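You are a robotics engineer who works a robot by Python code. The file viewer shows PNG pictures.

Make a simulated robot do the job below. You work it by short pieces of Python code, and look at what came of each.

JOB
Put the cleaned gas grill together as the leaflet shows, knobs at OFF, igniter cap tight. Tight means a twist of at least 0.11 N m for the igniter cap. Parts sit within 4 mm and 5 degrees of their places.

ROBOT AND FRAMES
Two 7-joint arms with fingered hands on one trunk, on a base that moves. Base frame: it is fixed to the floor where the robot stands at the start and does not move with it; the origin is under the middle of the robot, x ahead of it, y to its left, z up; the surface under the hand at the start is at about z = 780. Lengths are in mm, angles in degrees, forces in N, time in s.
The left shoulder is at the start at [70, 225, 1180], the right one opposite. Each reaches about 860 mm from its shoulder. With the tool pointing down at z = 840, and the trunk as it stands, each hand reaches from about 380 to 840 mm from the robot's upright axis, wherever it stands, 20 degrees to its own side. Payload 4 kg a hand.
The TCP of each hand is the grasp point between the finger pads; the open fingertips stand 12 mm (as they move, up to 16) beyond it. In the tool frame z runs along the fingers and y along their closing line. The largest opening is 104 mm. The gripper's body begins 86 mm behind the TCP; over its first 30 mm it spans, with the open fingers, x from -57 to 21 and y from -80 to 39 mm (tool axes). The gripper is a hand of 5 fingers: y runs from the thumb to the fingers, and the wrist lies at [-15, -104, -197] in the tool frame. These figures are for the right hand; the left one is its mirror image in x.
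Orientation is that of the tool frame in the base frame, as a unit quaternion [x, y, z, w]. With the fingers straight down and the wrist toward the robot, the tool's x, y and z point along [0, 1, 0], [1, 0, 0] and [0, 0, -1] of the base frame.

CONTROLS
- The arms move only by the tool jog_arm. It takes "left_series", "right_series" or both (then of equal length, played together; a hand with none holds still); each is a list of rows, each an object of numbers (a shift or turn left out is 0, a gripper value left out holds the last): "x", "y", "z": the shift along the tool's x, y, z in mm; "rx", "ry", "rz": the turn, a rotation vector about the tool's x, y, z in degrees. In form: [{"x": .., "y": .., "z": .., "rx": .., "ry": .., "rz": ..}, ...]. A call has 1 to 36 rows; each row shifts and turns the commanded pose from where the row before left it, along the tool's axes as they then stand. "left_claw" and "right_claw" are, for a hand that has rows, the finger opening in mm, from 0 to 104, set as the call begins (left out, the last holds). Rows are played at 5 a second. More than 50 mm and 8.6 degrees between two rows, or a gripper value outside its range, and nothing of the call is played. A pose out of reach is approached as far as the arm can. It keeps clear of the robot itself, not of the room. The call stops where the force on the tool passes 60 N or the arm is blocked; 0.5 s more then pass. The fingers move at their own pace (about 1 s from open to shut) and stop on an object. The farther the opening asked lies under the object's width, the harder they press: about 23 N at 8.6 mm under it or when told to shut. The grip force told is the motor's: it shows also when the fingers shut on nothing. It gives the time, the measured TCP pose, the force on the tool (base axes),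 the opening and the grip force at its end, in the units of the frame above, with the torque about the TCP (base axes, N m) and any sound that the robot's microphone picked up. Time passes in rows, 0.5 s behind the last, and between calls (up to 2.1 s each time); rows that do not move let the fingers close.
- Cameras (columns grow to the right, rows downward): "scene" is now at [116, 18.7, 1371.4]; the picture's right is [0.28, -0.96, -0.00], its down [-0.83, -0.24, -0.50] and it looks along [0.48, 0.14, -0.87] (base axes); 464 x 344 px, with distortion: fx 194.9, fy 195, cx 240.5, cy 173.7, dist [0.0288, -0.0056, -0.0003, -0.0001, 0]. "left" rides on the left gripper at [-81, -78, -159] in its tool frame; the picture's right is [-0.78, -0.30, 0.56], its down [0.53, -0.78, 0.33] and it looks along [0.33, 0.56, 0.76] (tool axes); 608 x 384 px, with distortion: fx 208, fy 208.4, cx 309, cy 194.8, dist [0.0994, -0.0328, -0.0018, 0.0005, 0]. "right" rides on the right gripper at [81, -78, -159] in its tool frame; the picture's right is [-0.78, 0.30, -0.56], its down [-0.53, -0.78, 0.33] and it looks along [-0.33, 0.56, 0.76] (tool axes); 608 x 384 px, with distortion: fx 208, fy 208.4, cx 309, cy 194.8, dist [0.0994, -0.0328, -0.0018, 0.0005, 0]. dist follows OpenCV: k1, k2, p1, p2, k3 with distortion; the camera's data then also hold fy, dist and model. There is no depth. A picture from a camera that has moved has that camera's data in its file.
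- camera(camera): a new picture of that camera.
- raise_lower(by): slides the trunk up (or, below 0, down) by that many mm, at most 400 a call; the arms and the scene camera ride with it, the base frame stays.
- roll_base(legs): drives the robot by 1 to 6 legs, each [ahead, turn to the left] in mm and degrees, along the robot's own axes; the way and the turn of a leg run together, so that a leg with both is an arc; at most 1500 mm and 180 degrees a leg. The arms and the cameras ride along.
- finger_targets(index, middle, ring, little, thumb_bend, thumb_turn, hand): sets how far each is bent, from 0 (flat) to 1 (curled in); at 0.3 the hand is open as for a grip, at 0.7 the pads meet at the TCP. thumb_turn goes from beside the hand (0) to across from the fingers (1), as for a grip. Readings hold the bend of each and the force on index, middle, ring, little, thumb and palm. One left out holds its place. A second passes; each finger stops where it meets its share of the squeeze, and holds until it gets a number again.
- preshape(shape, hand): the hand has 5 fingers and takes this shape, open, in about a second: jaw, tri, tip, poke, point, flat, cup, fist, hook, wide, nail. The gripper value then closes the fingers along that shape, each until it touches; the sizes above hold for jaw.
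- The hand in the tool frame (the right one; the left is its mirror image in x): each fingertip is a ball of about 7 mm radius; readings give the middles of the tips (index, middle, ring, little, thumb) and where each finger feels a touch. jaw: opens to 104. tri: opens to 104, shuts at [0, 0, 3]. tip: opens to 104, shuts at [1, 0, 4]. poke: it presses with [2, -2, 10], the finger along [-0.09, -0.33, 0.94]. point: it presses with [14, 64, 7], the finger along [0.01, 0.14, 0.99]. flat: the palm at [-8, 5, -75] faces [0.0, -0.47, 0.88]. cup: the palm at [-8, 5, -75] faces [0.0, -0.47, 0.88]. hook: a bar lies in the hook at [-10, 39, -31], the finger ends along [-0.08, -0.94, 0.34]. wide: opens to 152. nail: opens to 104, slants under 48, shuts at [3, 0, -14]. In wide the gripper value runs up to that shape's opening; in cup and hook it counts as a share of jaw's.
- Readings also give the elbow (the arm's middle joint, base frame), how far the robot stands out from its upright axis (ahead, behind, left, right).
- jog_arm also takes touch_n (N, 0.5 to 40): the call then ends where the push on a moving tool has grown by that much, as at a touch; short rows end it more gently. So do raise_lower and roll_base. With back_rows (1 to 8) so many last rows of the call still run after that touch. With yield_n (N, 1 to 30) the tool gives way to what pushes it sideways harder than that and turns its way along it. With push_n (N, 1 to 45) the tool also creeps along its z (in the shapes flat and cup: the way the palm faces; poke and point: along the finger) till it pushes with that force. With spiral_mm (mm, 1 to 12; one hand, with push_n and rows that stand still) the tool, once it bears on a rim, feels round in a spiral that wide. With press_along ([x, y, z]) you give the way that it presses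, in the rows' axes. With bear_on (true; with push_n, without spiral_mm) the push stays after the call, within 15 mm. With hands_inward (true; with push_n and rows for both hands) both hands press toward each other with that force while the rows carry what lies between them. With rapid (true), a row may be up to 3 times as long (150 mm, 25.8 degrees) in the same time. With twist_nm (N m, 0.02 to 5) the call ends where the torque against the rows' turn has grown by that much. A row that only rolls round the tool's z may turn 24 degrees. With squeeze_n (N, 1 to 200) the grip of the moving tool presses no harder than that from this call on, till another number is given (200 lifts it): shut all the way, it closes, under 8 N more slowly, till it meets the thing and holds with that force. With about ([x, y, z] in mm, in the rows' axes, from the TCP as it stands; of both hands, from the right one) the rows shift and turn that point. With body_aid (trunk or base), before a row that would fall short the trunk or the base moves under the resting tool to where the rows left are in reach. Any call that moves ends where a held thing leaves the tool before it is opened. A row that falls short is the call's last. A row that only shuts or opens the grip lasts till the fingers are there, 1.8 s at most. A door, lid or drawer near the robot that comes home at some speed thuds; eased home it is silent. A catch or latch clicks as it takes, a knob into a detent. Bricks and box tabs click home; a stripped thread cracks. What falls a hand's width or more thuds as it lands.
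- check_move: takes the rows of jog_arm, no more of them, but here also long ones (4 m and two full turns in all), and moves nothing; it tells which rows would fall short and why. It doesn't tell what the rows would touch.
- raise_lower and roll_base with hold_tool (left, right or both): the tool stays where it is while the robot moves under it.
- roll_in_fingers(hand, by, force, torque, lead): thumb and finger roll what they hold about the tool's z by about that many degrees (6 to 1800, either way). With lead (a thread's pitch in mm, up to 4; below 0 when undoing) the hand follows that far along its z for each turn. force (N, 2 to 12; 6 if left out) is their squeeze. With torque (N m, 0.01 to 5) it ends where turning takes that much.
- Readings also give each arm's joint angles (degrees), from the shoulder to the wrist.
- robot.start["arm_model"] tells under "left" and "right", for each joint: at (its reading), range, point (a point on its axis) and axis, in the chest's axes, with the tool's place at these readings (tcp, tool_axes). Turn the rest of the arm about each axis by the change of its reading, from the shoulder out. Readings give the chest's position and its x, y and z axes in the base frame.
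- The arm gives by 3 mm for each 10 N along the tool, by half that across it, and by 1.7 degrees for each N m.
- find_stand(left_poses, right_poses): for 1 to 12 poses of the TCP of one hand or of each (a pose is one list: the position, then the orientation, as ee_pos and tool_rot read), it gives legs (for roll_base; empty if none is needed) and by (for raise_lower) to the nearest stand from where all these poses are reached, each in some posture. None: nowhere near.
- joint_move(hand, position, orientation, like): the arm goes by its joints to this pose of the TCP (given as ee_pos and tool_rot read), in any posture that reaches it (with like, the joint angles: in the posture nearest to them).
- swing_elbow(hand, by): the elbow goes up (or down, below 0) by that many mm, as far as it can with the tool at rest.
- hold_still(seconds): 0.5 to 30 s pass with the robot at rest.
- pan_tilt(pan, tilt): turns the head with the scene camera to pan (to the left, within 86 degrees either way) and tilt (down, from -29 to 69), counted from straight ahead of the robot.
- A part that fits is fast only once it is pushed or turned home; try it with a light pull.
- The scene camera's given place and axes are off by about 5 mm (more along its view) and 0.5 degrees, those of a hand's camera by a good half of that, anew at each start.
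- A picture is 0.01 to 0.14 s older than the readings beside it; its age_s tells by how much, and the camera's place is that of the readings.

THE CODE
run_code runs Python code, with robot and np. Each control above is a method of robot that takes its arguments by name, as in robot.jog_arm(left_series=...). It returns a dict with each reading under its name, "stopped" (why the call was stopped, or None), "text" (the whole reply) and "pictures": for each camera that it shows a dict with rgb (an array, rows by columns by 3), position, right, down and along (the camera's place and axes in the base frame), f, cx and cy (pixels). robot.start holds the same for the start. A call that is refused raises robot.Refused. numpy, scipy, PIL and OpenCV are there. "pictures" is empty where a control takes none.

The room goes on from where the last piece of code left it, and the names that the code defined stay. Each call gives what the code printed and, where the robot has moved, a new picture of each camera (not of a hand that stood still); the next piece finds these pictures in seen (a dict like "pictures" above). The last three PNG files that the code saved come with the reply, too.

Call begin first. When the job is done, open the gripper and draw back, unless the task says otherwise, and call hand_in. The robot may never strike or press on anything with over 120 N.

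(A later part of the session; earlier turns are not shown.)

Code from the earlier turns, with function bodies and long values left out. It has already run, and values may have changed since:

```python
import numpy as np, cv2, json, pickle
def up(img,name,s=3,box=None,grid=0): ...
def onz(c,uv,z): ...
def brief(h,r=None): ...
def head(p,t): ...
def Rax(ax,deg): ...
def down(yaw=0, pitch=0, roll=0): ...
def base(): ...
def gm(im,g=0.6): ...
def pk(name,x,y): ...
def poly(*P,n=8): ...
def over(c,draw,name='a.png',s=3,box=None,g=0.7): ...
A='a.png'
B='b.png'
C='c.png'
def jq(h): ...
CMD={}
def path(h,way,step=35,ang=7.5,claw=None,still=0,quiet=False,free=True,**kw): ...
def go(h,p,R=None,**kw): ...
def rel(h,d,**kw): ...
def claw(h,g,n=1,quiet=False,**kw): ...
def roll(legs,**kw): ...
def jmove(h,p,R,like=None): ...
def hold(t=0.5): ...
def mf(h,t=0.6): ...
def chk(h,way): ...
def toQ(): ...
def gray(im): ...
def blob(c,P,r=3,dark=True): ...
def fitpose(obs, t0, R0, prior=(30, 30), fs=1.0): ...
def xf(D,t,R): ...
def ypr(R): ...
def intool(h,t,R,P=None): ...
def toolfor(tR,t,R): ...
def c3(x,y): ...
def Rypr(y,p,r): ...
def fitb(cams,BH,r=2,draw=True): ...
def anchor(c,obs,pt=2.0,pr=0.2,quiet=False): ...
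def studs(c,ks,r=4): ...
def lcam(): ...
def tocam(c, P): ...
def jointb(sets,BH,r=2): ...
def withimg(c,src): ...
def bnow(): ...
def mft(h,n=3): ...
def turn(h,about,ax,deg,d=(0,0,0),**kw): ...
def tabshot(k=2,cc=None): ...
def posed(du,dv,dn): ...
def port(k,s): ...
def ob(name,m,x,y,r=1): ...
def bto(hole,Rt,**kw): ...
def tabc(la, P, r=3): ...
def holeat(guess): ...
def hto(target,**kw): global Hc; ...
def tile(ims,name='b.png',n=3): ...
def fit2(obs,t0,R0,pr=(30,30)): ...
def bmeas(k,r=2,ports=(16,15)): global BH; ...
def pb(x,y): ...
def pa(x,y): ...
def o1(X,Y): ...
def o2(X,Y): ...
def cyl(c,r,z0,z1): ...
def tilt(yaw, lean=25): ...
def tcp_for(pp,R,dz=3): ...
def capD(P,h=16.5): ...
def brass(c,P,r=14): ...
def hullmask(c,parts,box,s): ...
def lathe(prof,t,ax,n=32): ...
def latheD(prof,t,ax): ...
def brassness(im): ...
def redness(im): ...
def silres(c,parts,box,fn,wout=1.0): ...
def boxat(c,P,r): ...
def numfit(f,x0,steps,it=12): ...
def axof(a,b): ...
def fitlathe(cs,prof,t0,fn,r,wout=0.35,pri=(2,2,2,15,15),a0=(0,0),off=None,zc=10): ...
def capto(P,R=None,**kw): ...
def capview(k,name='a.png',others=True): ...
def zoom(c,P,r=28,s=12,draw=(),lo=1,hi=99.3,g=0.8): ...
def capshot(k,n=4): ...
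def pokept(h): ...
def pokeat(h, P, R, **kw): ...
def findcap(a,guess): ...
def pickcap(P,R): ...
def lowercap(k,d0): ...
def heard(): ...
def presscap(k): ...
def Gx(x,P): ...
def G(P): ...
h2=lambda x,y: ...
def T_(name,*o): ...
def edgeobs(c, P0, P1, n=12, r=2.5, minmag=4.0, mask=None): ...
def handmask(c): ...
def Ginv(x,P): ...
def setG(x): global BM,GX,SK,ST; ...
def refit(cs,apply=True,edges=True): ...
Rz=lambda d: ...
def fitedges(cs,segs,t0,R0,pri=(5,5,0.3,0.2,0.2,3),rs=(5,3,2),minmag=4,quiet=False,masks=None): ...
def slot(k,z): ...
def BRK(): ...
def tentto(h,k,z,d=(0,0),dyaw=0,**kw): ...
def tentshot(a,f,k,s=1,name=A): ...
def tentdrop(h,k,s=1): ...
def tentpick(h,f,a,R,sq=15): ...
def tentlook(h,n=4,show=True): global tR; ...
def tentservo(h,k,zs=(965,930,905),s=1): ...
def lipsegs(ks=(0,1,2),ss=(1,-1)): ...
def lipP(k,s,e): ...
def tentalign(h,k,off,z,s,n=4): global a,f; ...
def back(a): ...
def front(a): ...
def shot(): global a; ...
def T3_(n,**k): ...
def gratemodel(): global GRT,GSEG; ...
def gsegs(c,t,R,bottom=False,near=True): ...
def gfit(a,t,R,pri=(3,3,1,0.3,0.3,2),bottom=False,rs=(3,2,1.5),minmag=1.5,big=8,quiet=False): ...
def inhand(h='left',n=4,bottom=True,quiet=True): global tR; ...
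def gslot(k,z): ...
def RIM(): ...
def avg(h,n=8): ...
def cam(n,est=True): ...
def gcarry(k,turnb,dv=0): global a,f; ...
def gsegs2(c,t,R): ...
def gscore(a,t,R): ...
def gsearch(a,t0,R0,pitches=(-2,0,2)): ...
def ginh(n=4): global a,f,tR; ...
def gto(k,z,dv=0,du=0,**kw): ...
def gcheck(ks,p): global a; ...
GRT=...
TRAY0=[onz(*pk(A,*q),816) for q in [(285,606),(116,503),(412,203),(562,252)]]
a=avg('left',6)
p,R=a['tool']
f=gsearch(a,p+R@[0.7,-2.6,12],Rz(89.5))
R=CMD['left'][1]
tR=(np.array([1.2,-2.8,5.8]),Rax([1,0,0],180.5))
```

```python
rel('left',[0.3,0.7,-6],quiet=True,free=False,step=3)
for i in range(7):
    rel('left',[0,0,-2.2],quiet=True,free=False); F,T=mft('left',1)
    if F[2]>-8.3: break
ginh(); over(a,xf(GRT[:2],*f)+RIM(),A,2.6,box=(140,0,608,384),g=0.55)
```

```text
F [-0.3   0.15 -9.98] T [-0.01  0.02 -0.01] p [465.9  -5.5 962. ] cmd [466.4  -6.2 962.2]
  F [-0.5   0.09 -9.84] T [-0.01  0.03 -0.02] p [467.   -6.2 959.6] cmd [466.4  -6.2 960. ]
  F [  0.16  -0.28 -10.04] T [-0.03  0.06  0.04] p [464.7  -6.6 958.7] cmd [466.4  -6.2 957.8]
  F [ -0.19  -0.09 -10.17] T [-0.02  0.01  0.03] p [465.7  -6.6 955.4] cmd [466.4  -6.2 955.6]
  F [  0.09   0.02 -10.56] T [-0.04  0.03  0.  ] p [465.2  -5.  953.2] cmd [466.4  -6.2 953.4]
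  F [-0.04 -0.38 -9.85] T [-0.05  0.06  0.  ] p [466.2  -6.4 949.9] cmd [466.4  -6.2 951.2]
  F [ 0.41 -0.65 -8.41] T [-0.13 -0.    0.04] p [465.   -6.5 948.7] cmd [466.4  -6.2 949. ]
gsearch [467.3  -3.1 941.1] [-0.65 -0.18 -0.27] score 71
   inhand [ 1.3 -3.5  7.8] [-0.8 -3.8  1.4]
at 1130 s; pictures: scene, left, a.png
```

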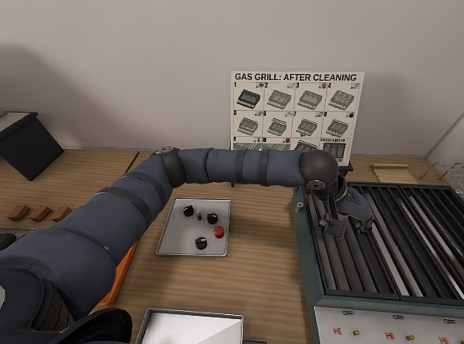

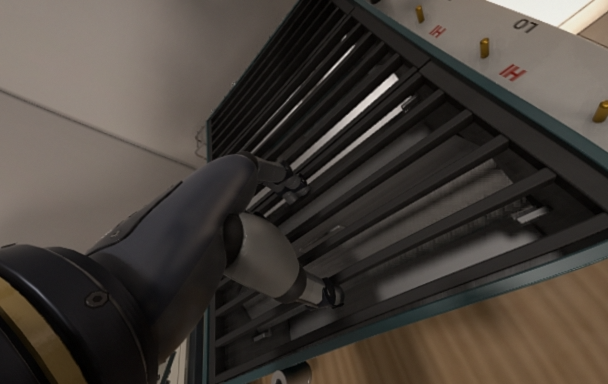

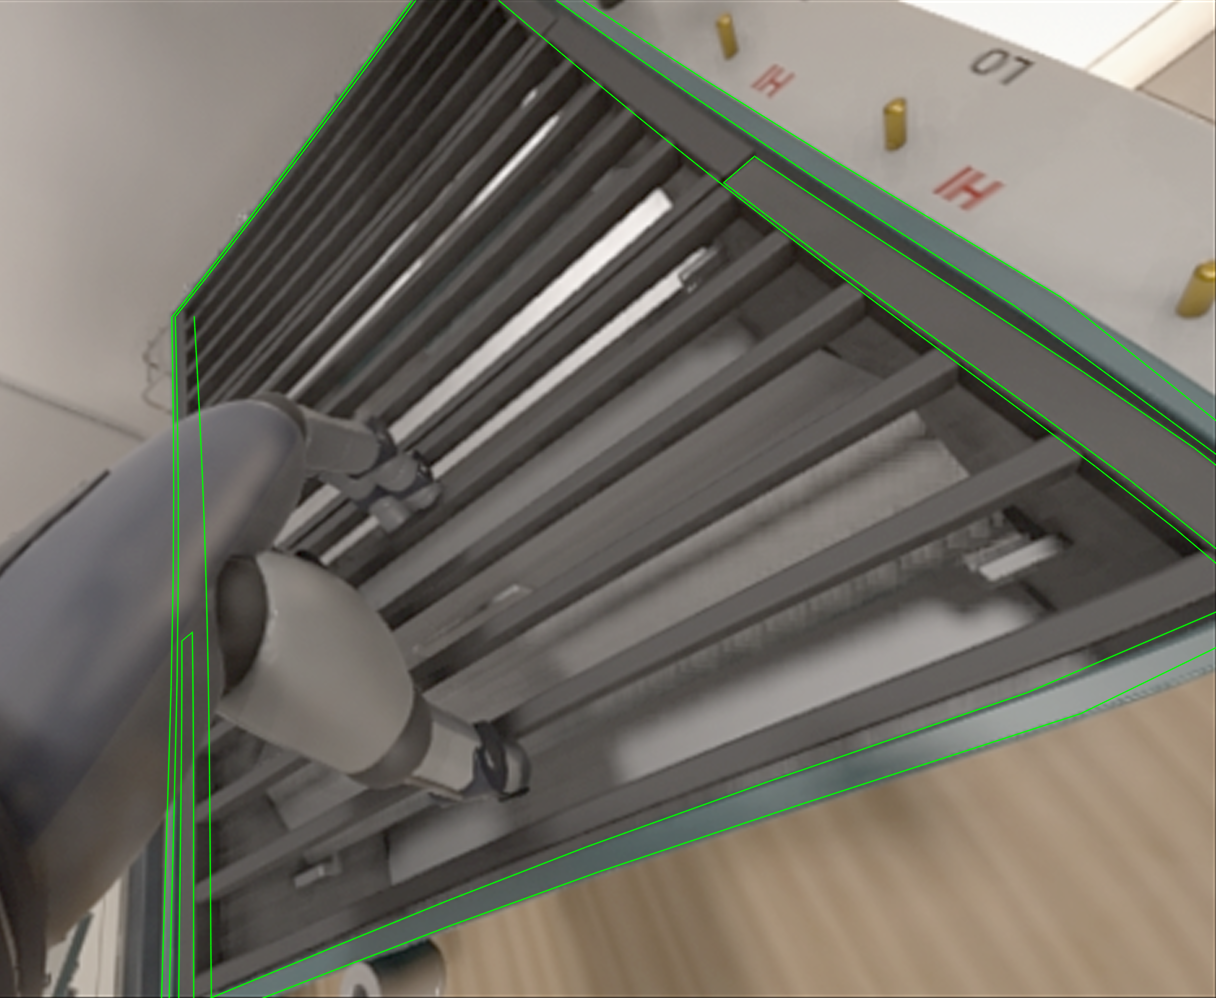

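```python
for i in range(4):
    rel('left',[0,0,-1.5],quiet=True,free=False); F,T=mft('left',1)
    if F[2]>-2.5: break
claw('left',87,4); r=rel('left',[0,0,20],step=3,touch_n=3,free=False,quiet=True); mft('left',1)
gcheck((0,1,2),[500,-60,1090])
s=head(-8,52); up(gm(s,0.7),C,4,box=(170,100,464,330))
```

```text
F [ 0.96 -0.94 -5.99] T [-0.13  0.03  0.03] p [464.1  -6.1 948.8] cmd [466.4  -6.2 947.5]
  F [ 1.57  0.89 -3.16] T [-0.09  0.    0.04] p [463.9  -6.2 948.6] cmd [466.4  -6.2 946. ]
  F [ 0.65 -0.76  1.56] T [-0.09  0.02  0.04] p [464.2  -4.9 946.9] cmd [466.4  -6.2 944.5]
L t 1135.8 stop: None | p [464.4  -4.9 949.1] z [ 0.07 -0.03 -1.  ] y [-0.02 -1.    0.03] F [-0.4  0.3 -0.9] T [-0.04 -0.    0.01] gap 88.7 grip 6.3 ff [1.0, 2.7, 0.0, 0.0, 4.4, 0.0] elb [ 519.  403. 1086.]
   >> left_mean force: [-0.01, 0.32, -1.38] | left_touch: [[-9.1, 41.3, 3.4], [7.6, 40.8, 3.0], -, -, [-0.7, -45.2, -3.4]] | right_mean force: [-0.19, 0.03, 0.05] | left joints allow a turn about the tool's z of: [140.0, -150.0]
L t 1137.8 stop: stopped in row 7 (left hand): the held thing left the tool; the commanded pose is now the measured one | p [464.9  -7.1 961.8] z [ 0.07 -0.03 -1.  ] y [-0.02 -1.    0.03] F [-0.4  0.1  0.1] T [-0.01 -0.02  0.  ] gap 85.0 grip 0.1 ff [0.0, 0.1, 0.0, 0.0, 0.0, 0.0] elb [ 524.  400. 1095.]
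   >> left joints allow a turn about the tool's z of: [140.0, -150.0] | stopped in row 7 (left hand): the held thing left the tool; the commanded pose is now the measured one
  F [-0.04  0.16  0.2 ] T [-0.    0.03  0.  ] p [464.8  -7.  961.6] cmd [464.9  -7.1 961.8]
fit [467.8  -2.4 942.3] ypr [-1.84  0.06 -0.03] n 107 med 0.22
    nominal [468.1  -4.  940.5]
fit [ 464.2 -144.6  940.6] ypr [-1.11 -0.02 -0.02] n 87 med 0.15
    nominal [ 465.3 -144.6  940.5]
fit [ 462.7 -284.6  938.9] ypr [-1.68  0.03  1.64] n 104 med 0.6
    nominal [ 462.5 -285.2  940.5]
at 1142 s; pictures: scene, left, a.png, b.png, c.png
```

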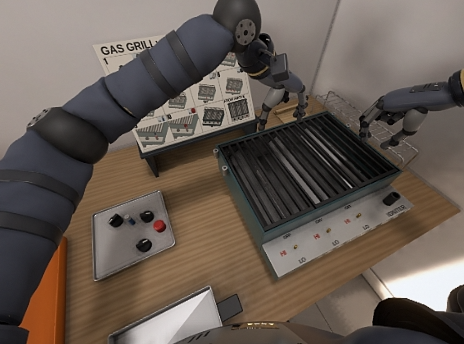

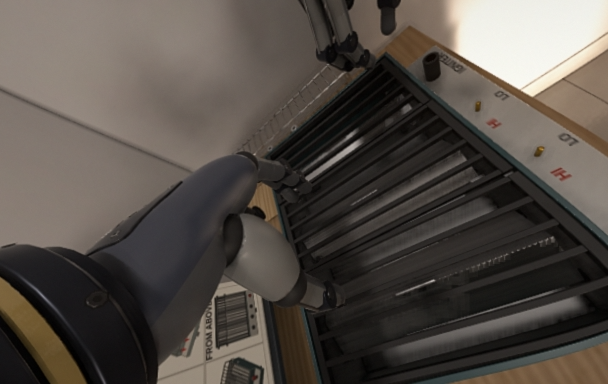

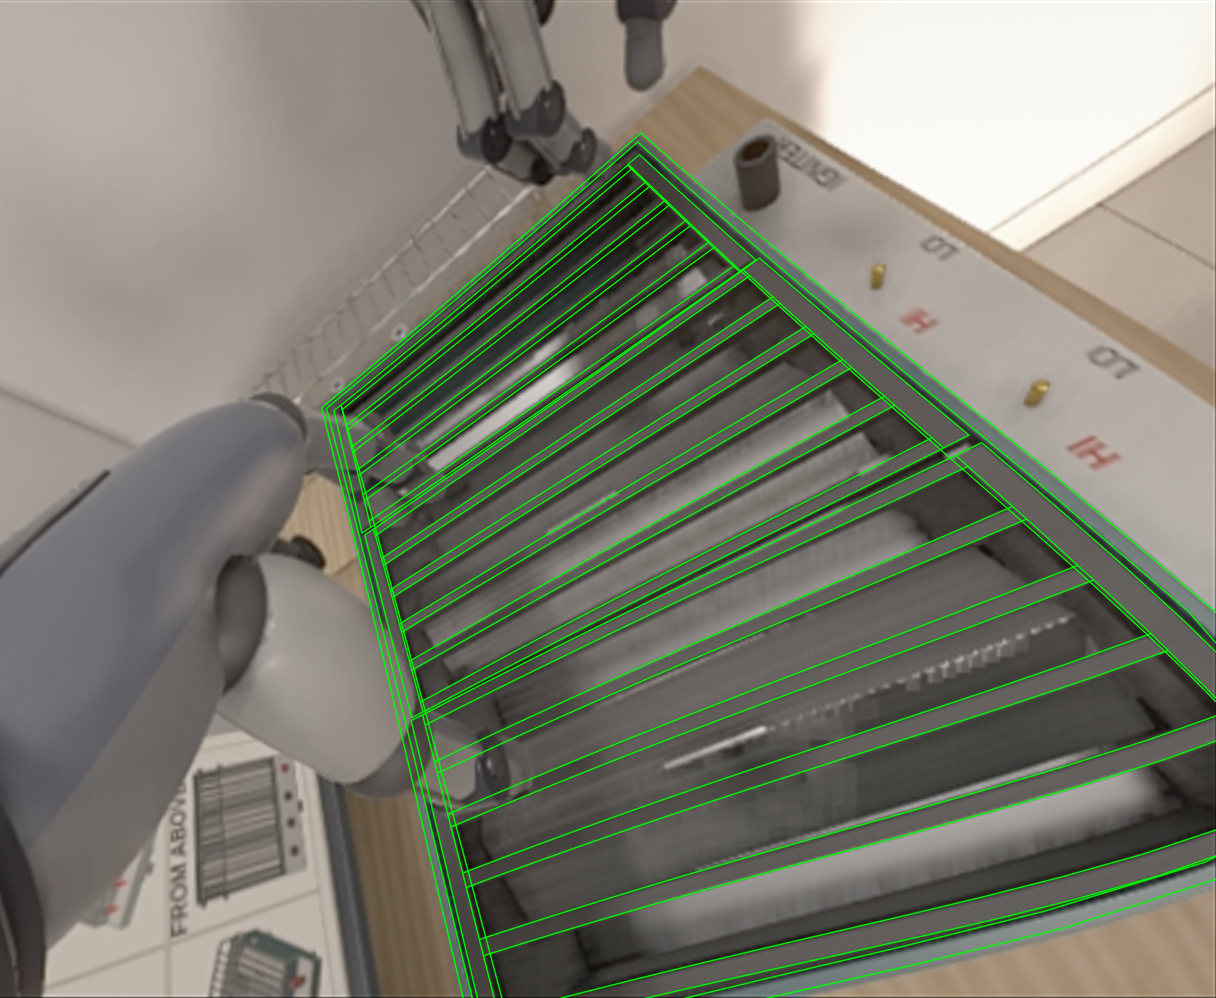

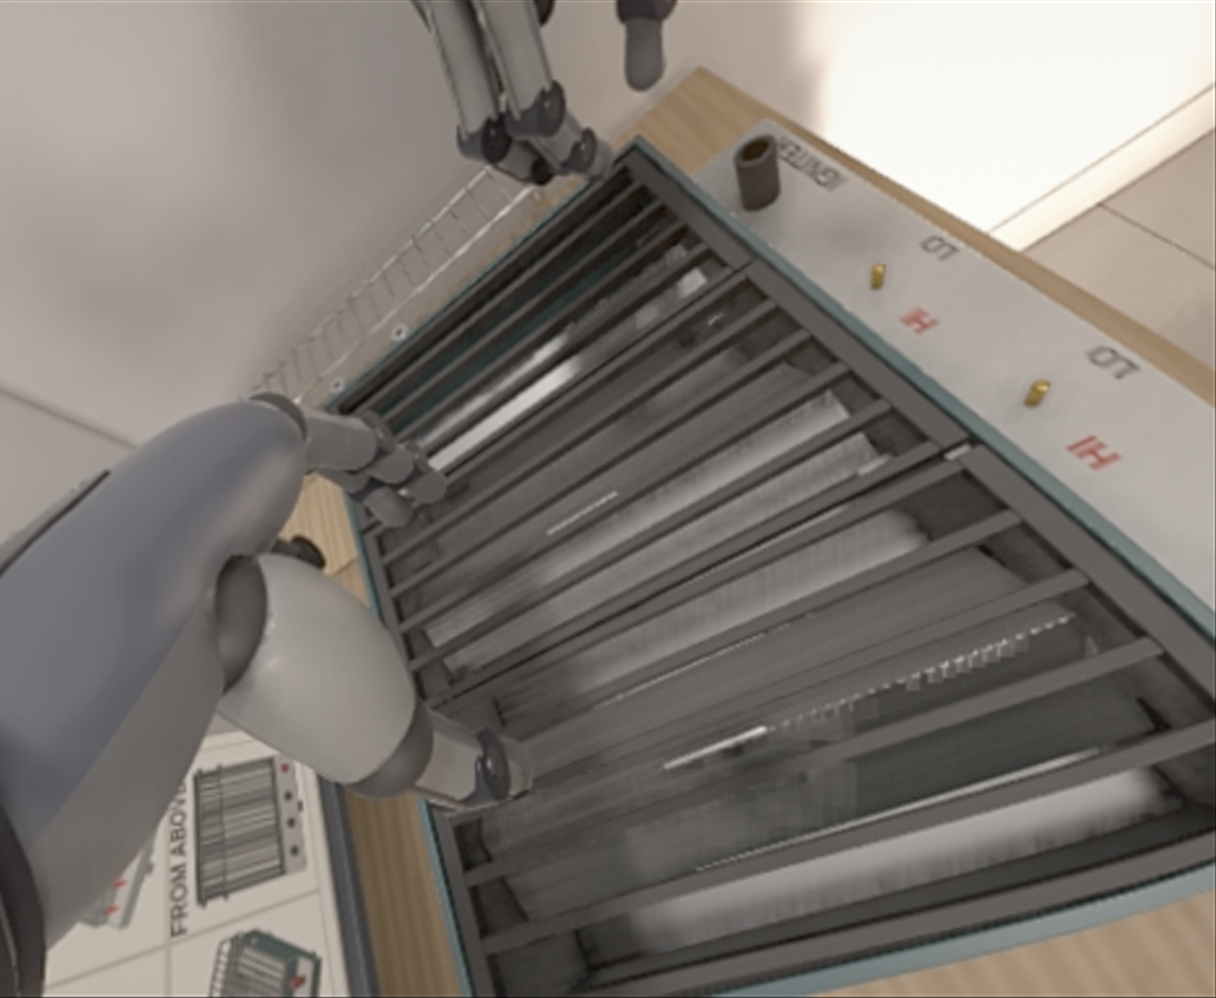

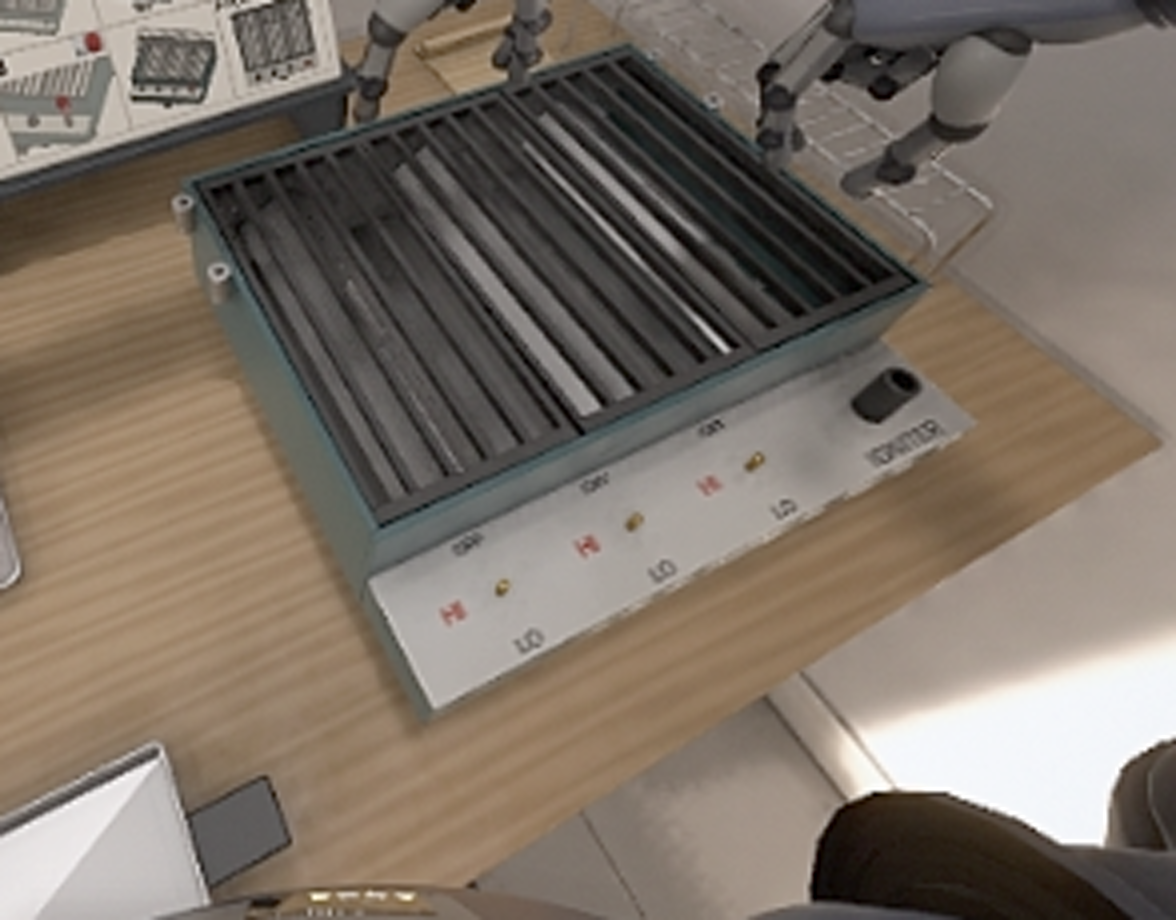

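```python
path('left',[([520,250,1050],down(-70))],quiet=True,claw=28)
roll([[0,17]])
s=head(20,45); s=avg('scene',4)
way=[([480,560,920],down(-87.5))]; chk('left',way); path('left',way); hold(0.5); a=avg('left',4)
TR=[onz(*pk(B,*q),816) for q in [(265,699),(47,616),(502,289)]] if False else [np.array([309,562,816.]),np.array([307,711,816.]),np.array([618,576,816.])]
over(a,[poly(TR[1],TR[0],TR[2])],A,2)
```

```text
base [ 71.23 246.93  -0.7 ] None chest z 1178.5 [] elbows [ 327.  741. 1137.] [ 127. -310. 1207.]
every row is in reach
L t 1149.5 stop: None | p [476.7 563.  921.1] z [-0. -0. -1.] y [ 0.04 -1.    0.  ] F [-0.1 -0.3 -0.4] T [ 0.02 -0.06 -0.02] gap 28.3 grip 0.1 ff [0.1, 0.0, 0.1, 0.0, 0.0, 0.1] elb [ 208.  793. 1146.]
   >> left joints allow a turn about the tool's z of: [140.0, -190.0]
at 1150 s; pictures: scene, right, left, a.png
```

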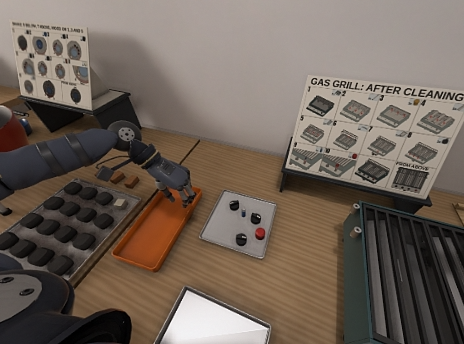

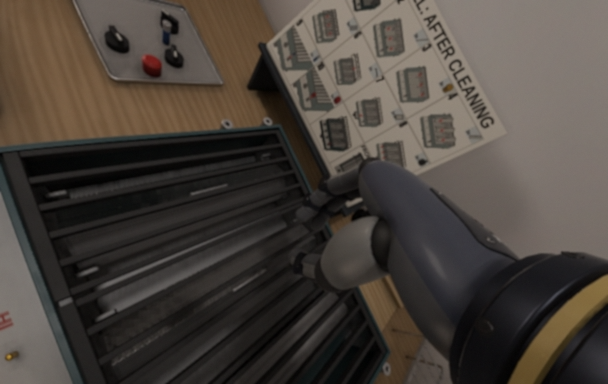

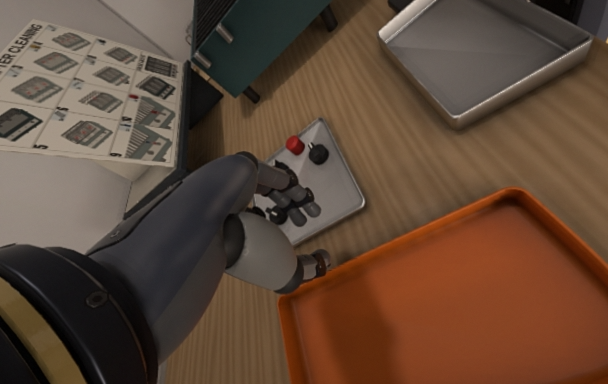

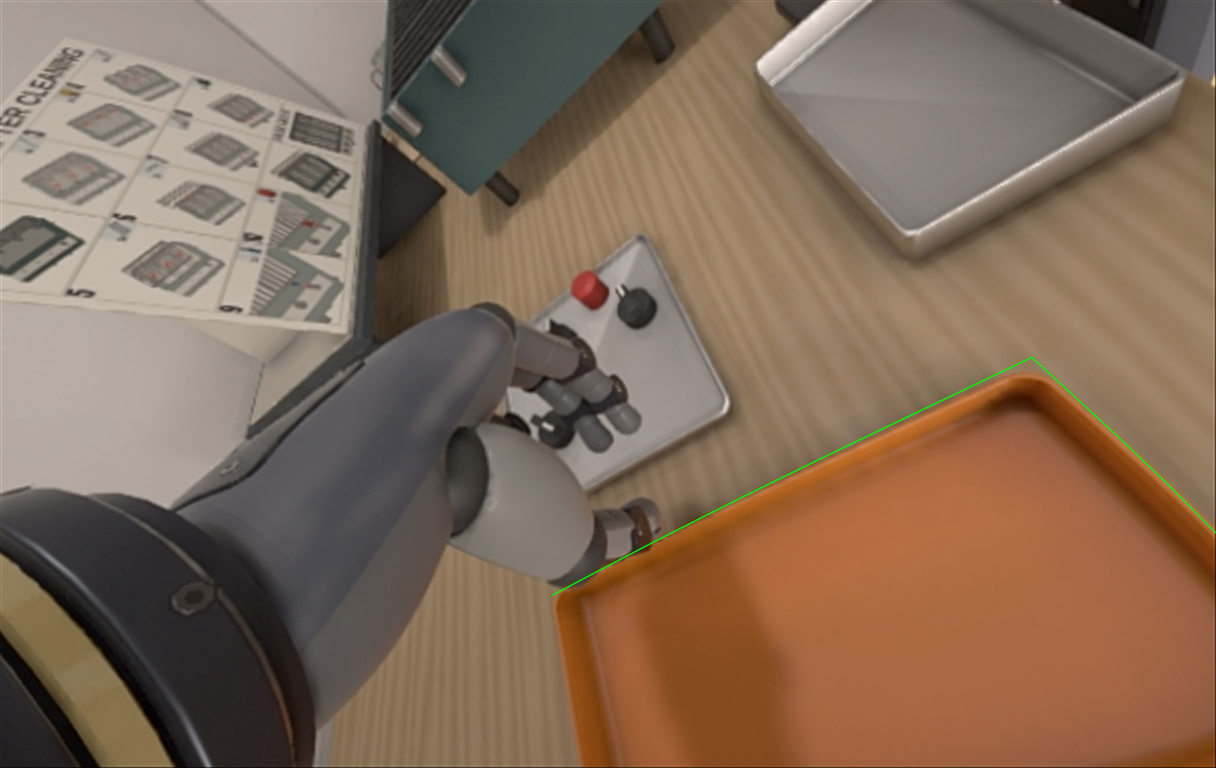

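```python
go('left',[463.5,573,835],down(-87.4),quiet=True)
r=go('left',[463.5,573,811],step=5,touch_n=2.5)
if not r['stopped']:
    claw('left',0,6,squeeze_n=14)
    r=go('left',[513,570.5,811.5],down(-96.6),step=6,ang=1.2,touch_n=12)
    claw('left',28,4,quiet=True); rel('left',[0,0,60],step=15,quiet=True); go('left',[480,420,1000],down(-80),quiet=True)
s=avg('scene',4); over(s,[poly(TRAY0[0],TRAY0[1],TRAY0[2],TRAY0[3],TRAY0[0])],A,5,box=(100,130,290,290),g=0.8)
```

```text
L t 1153.4 stop: None | p [464.5 573.7 810.5] z [ 0.  0. -1.] y [ 0.04 -1.   -0.  ] F [ 0.  -0.7 -0.6] T [0.03 0.   0.02] gap 28.3 grip 0.0 ff [0.0, 0.0, 0.0, 0.1, 0.0, 0.0] elb [ 207.  788. 1116.]
   >> left joints allow a turn about the tool's z of: [140.0, -40.0]
L t 1156.2 stop: None | p [464.5 573.8 810.6] z [ 0.  0. -1.] y [ 0.04 -1.   -0.  ] F [-0.3  0.3  0.5] T [-0.07  0.01  0.03] gap 0.1 grip 14.6 ff [6.7, 6.0, 0.1, 0.1, 13.1, 0.1] elb [ 207.  788. 1116.]
   >> left_mean force: [-0.13, 0.07, 0.18] | left_touch: [[-9.0, 3.4, 3.9], [9.7, 3.1, 3.7], -, -, [0.3, 0.5, 3.0]] | right_mean force: [-0.12, 0.09, 0.12] | left joints allow a turn about the tool's z of: [140.0, -40.0]
L t 1158.7 stop: None | p [514.  569.3 813.8] z [-0. -0. -1.] y [-0.12 -0.99  0.  ] F [ 0.3 -0.7 -1.1] T [-0.06  0.    0.04] gap 0.1 grip 14.1 ff [7.3, 5.7, 0.0, 0.0, 13.1, 0.0] elb [ 254.  767. 1092.]
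   >> left_touch: [[-8.9, 2.7, 3.7], [9.1, 2.9, 3.9], -, -, [-0.7, 0.4, 3.6]] | left joints allow a turn about the tool's z of: [120.0, -60.0]
at 1164 s; pictures: scene, left, a.png
```

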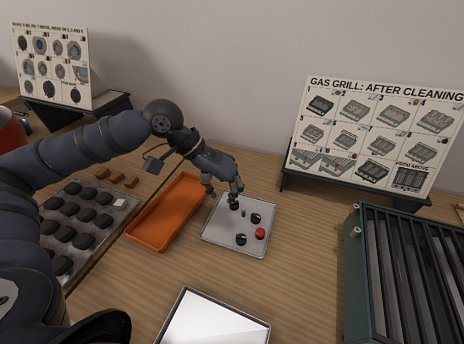

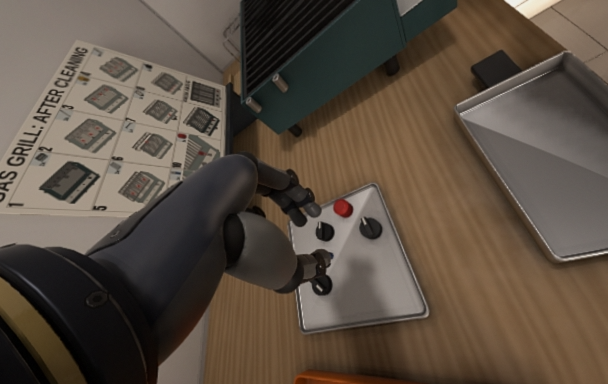

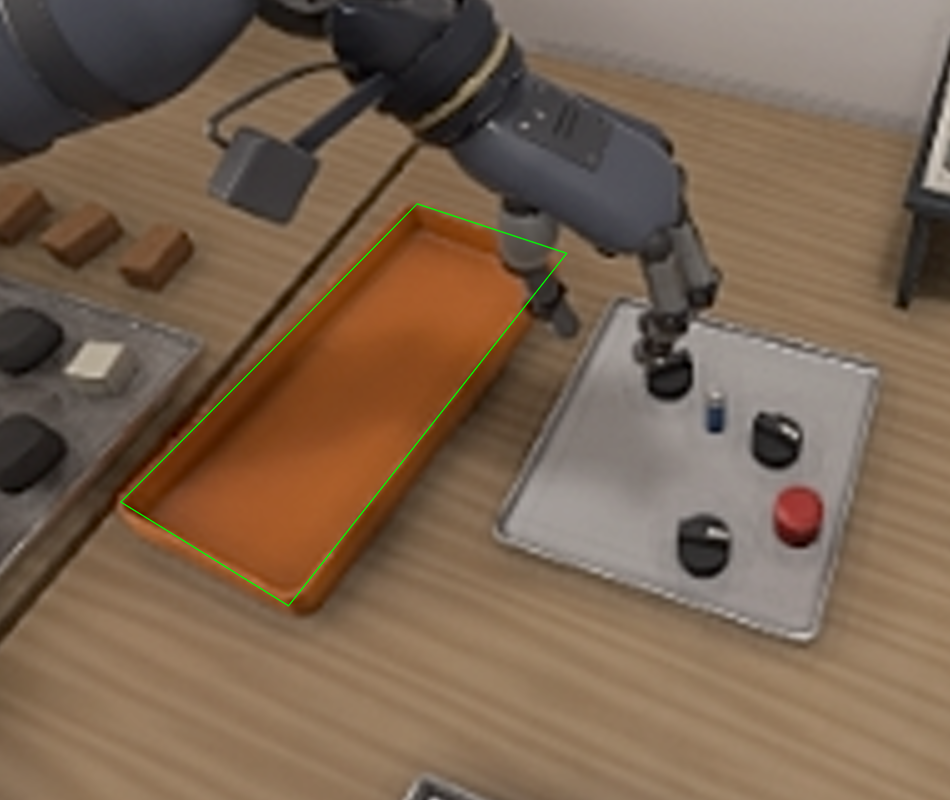

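```python
go('left',[480,420,1080],down(-60),quiet=True)
b=base(); go('right',[b[0]+370,b[1]-240,1110],down(45)); 
roll([[-195,0],[0,-54.5]]); b=base(); print(b)
d=np.array([70,-30])-b[:2]; print(np.degrees(np.arctan2(d[1],d[0])),np.linalg.norm(d))
roll([[float(np.linalg.norm(d)),0]]); brief('left'); brief('right')
s=head(15,45); up(gm(s,0.8),A,3)
```

```text
R t 1166.5 stop: None | p [ 441.3    5.6 1114.1] z [ 0. -0. -1.] y [ 0.71  0.71 -0.  ] F [-0.6  0.5 -0.7] T [ 0.01 -0.    0.  ] gap 23.0 grip 0.0 ff [0.1, 0.1, 0.0, 0.0, 0.0, 0.1] elb [ 239. -296. 1140.]
   >> right joints allow a turn about the tool's z of: [170.0, -190.0]
base [-126.25  246.1   -55.6 ] None chest z 1177.4 [] elbows [ 425.  371. 1158.] [-469. -201. 1139.]
[-126.25  246.1   -55.6 ]
-54.59522829410761 338.73437963768384
base [ 68.78 -35.65 -54.9 ] None chest z 1177.0 [] elbows [ 619.   86. 1160.] [-271. -487. 1140.]
L t 1173.3 stop: None | p [ 451.6 -268.6 1079.7] z [ 0. -0. -1.] y [-0.41 -0.91  0.  ] F [ 0.4 -0.7 -0.4] T [-0.01  0.01 -0.03] gap 27.3 grip 0.0 ff [0.0, 0.0, 0.1, 0.0, 0.0, 0.0] elb [ 619.   86. 1160.]
R t 1173.3 stop: None | p [  94.8 -477.5 1113.9] z [-0. -0. -1.] y [ 0.99 -0.17 -0.  ] F [ 0.9  0.2 -0.1] T [ 0.04 -0.01 -0.01] gap 23.0 grip 0.1 ff [0.0, 0.0, 0.0, 0.1, 0.1, 0.0] elb [-271. -487. 1140.]
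at 1174 s; pictures: scene, right, left, a.png
```

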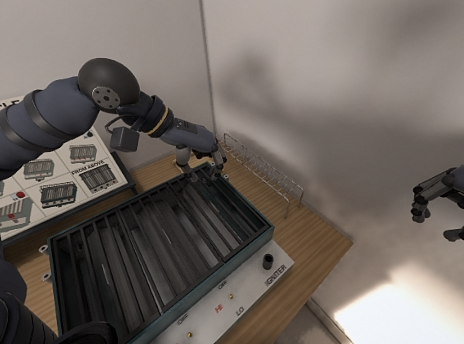

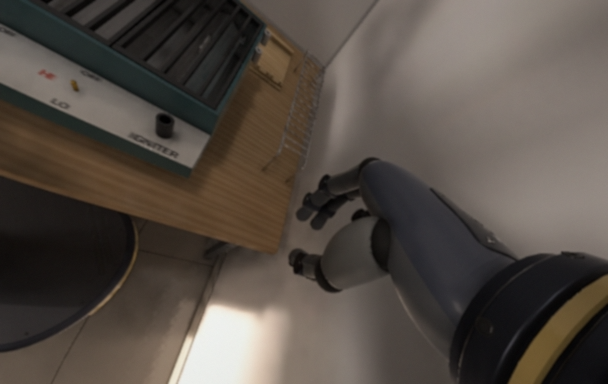

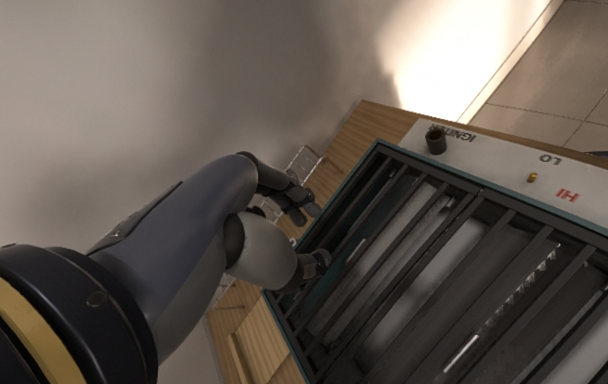

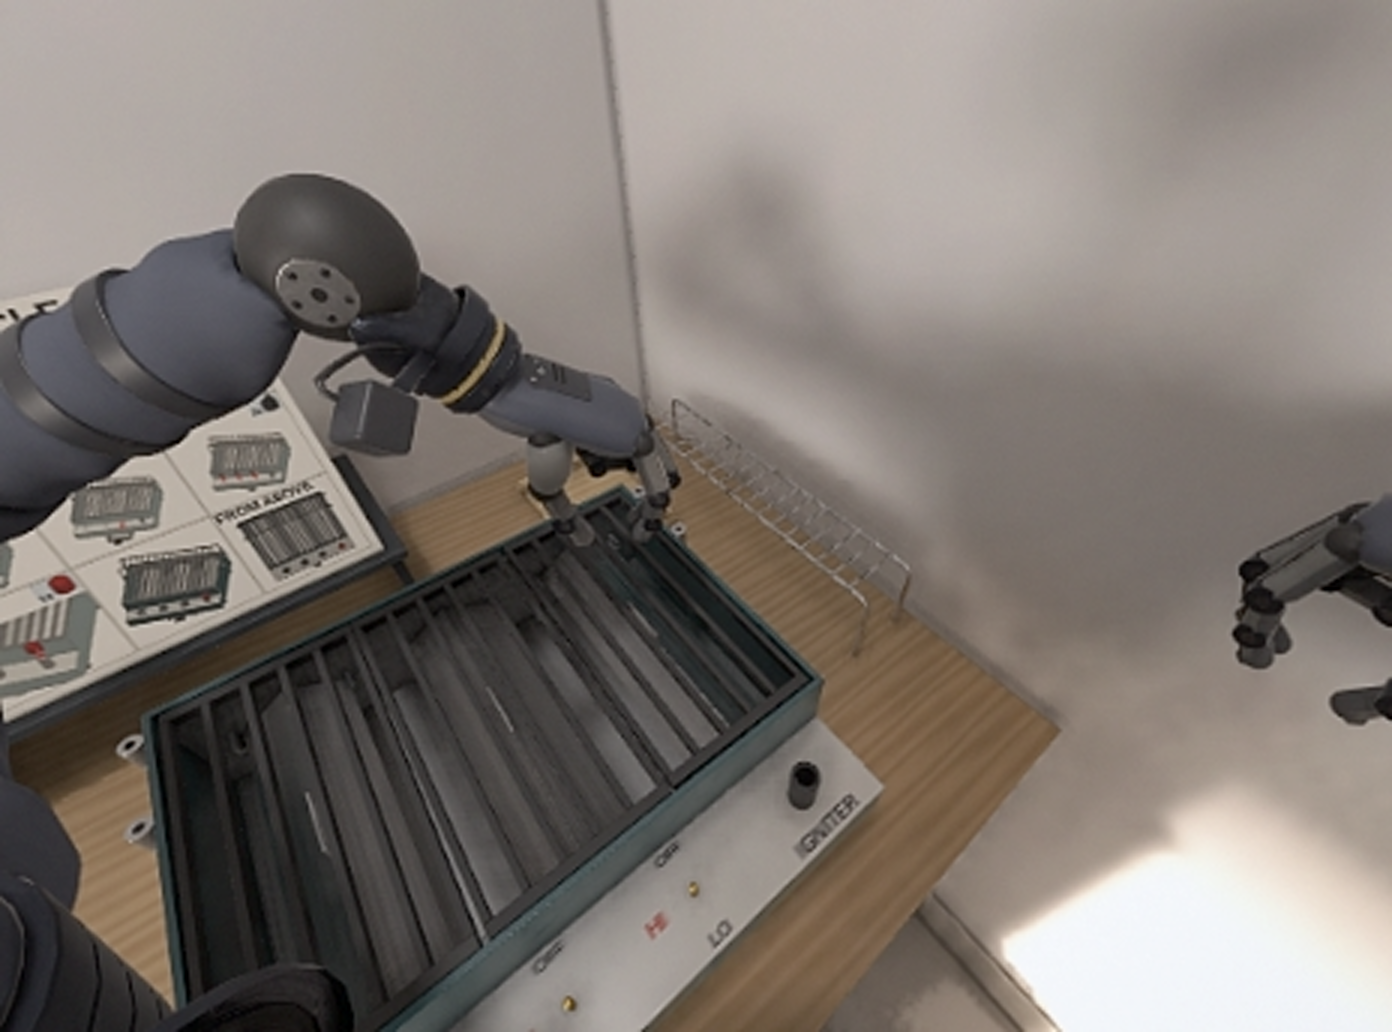

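```python
print([onz(s,(x/3,y/3),0).round(0) for x,y in [(918,913),(1030,1028)]], 'top of skirting@100',[onz(s,(x/3,y/3),100).round(0) for x,y in [(935,893),(1060,1015)]])
print('table edge',[onz(s,(x/3,y/3),780).round(0) for x,y in [(1062,728),(915,625)]])
way=[([520,-430,1020],down(-90,10))]; chk('left',way); path('left',way); hold(0.5); r1=avg('left',8)
go('left',[600,-470,960],down(-90,10)); hold(0.5); r2=avg('left',8)
go('left',[680,-450,1000],down(-70,15)); hold(0.5); r3=avg('left',8)
for c,n in ((r1,A),(r2,B),(r3,C)): over(c,[],n,2.6,box=(140,0,608,384),g=0.7)
```

```text
[array([ 123., -616.,    0.]), array([-108., -627.,    0.])] top of skirting@100 [array([ 125., -632.,  100.]), array([-112., -646.,  100.])]
table edge [array([ 150., -606.,  780.]), array([ 333., -594.,  780.])]
every row is in reach
L t 1176.1 stop: None | p [ 518.6 -429.1 1019.4] z [-0.   -0.18 -0.98] y [-0.   -0.98  0.18] F [ 0.2  0.5 -0.3] T [-0.03 -0.03  0.02] gap 27.3 grip 0.0 ff [0.0, 0.1, 0.1, 0.0, 0.1, 0.0] elb [ 617.   -3. 1113.]
   >> left joints allow a turn about the tool's z of: [180.0, -150.0]
L t 1177.9 stop: None | p [ 600.6 -471.4  963.3] z [-0.   -0.17 -0.98] y [-0.   -0.98  0.17] F [0.9 0.6 0.3] T [-0.02  0.    0.02] gap 27.3 grip 0.0 ff [0.1, 0.0, 0.0, 0.0, 0.0, 0.1] elb [ 606.  -25. 1092.]
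   >> left joints allow a turn about the tool's z of: [90.0, -180.0]
L t 1179.4 stop: None | p [ 679.7 -449.2 1001.9] z [ 0.09 -0.25 -0.96] y [ 0.33 -0.91  0.26] F [-0.2 -0.3 -0.6] T [-0.02  0.   -0.02] gap 27.3 grip 0.0 ff [0.1, 0.0, 0.0, 0.0, 0.1, 0.0] elb [ 618.    3. 1106.]
   >> left joints allow a turn about the tool's z of: [100.0, -160.0]
at 1180 s; pictures: scene, left, a.png, b.png, c.png
```

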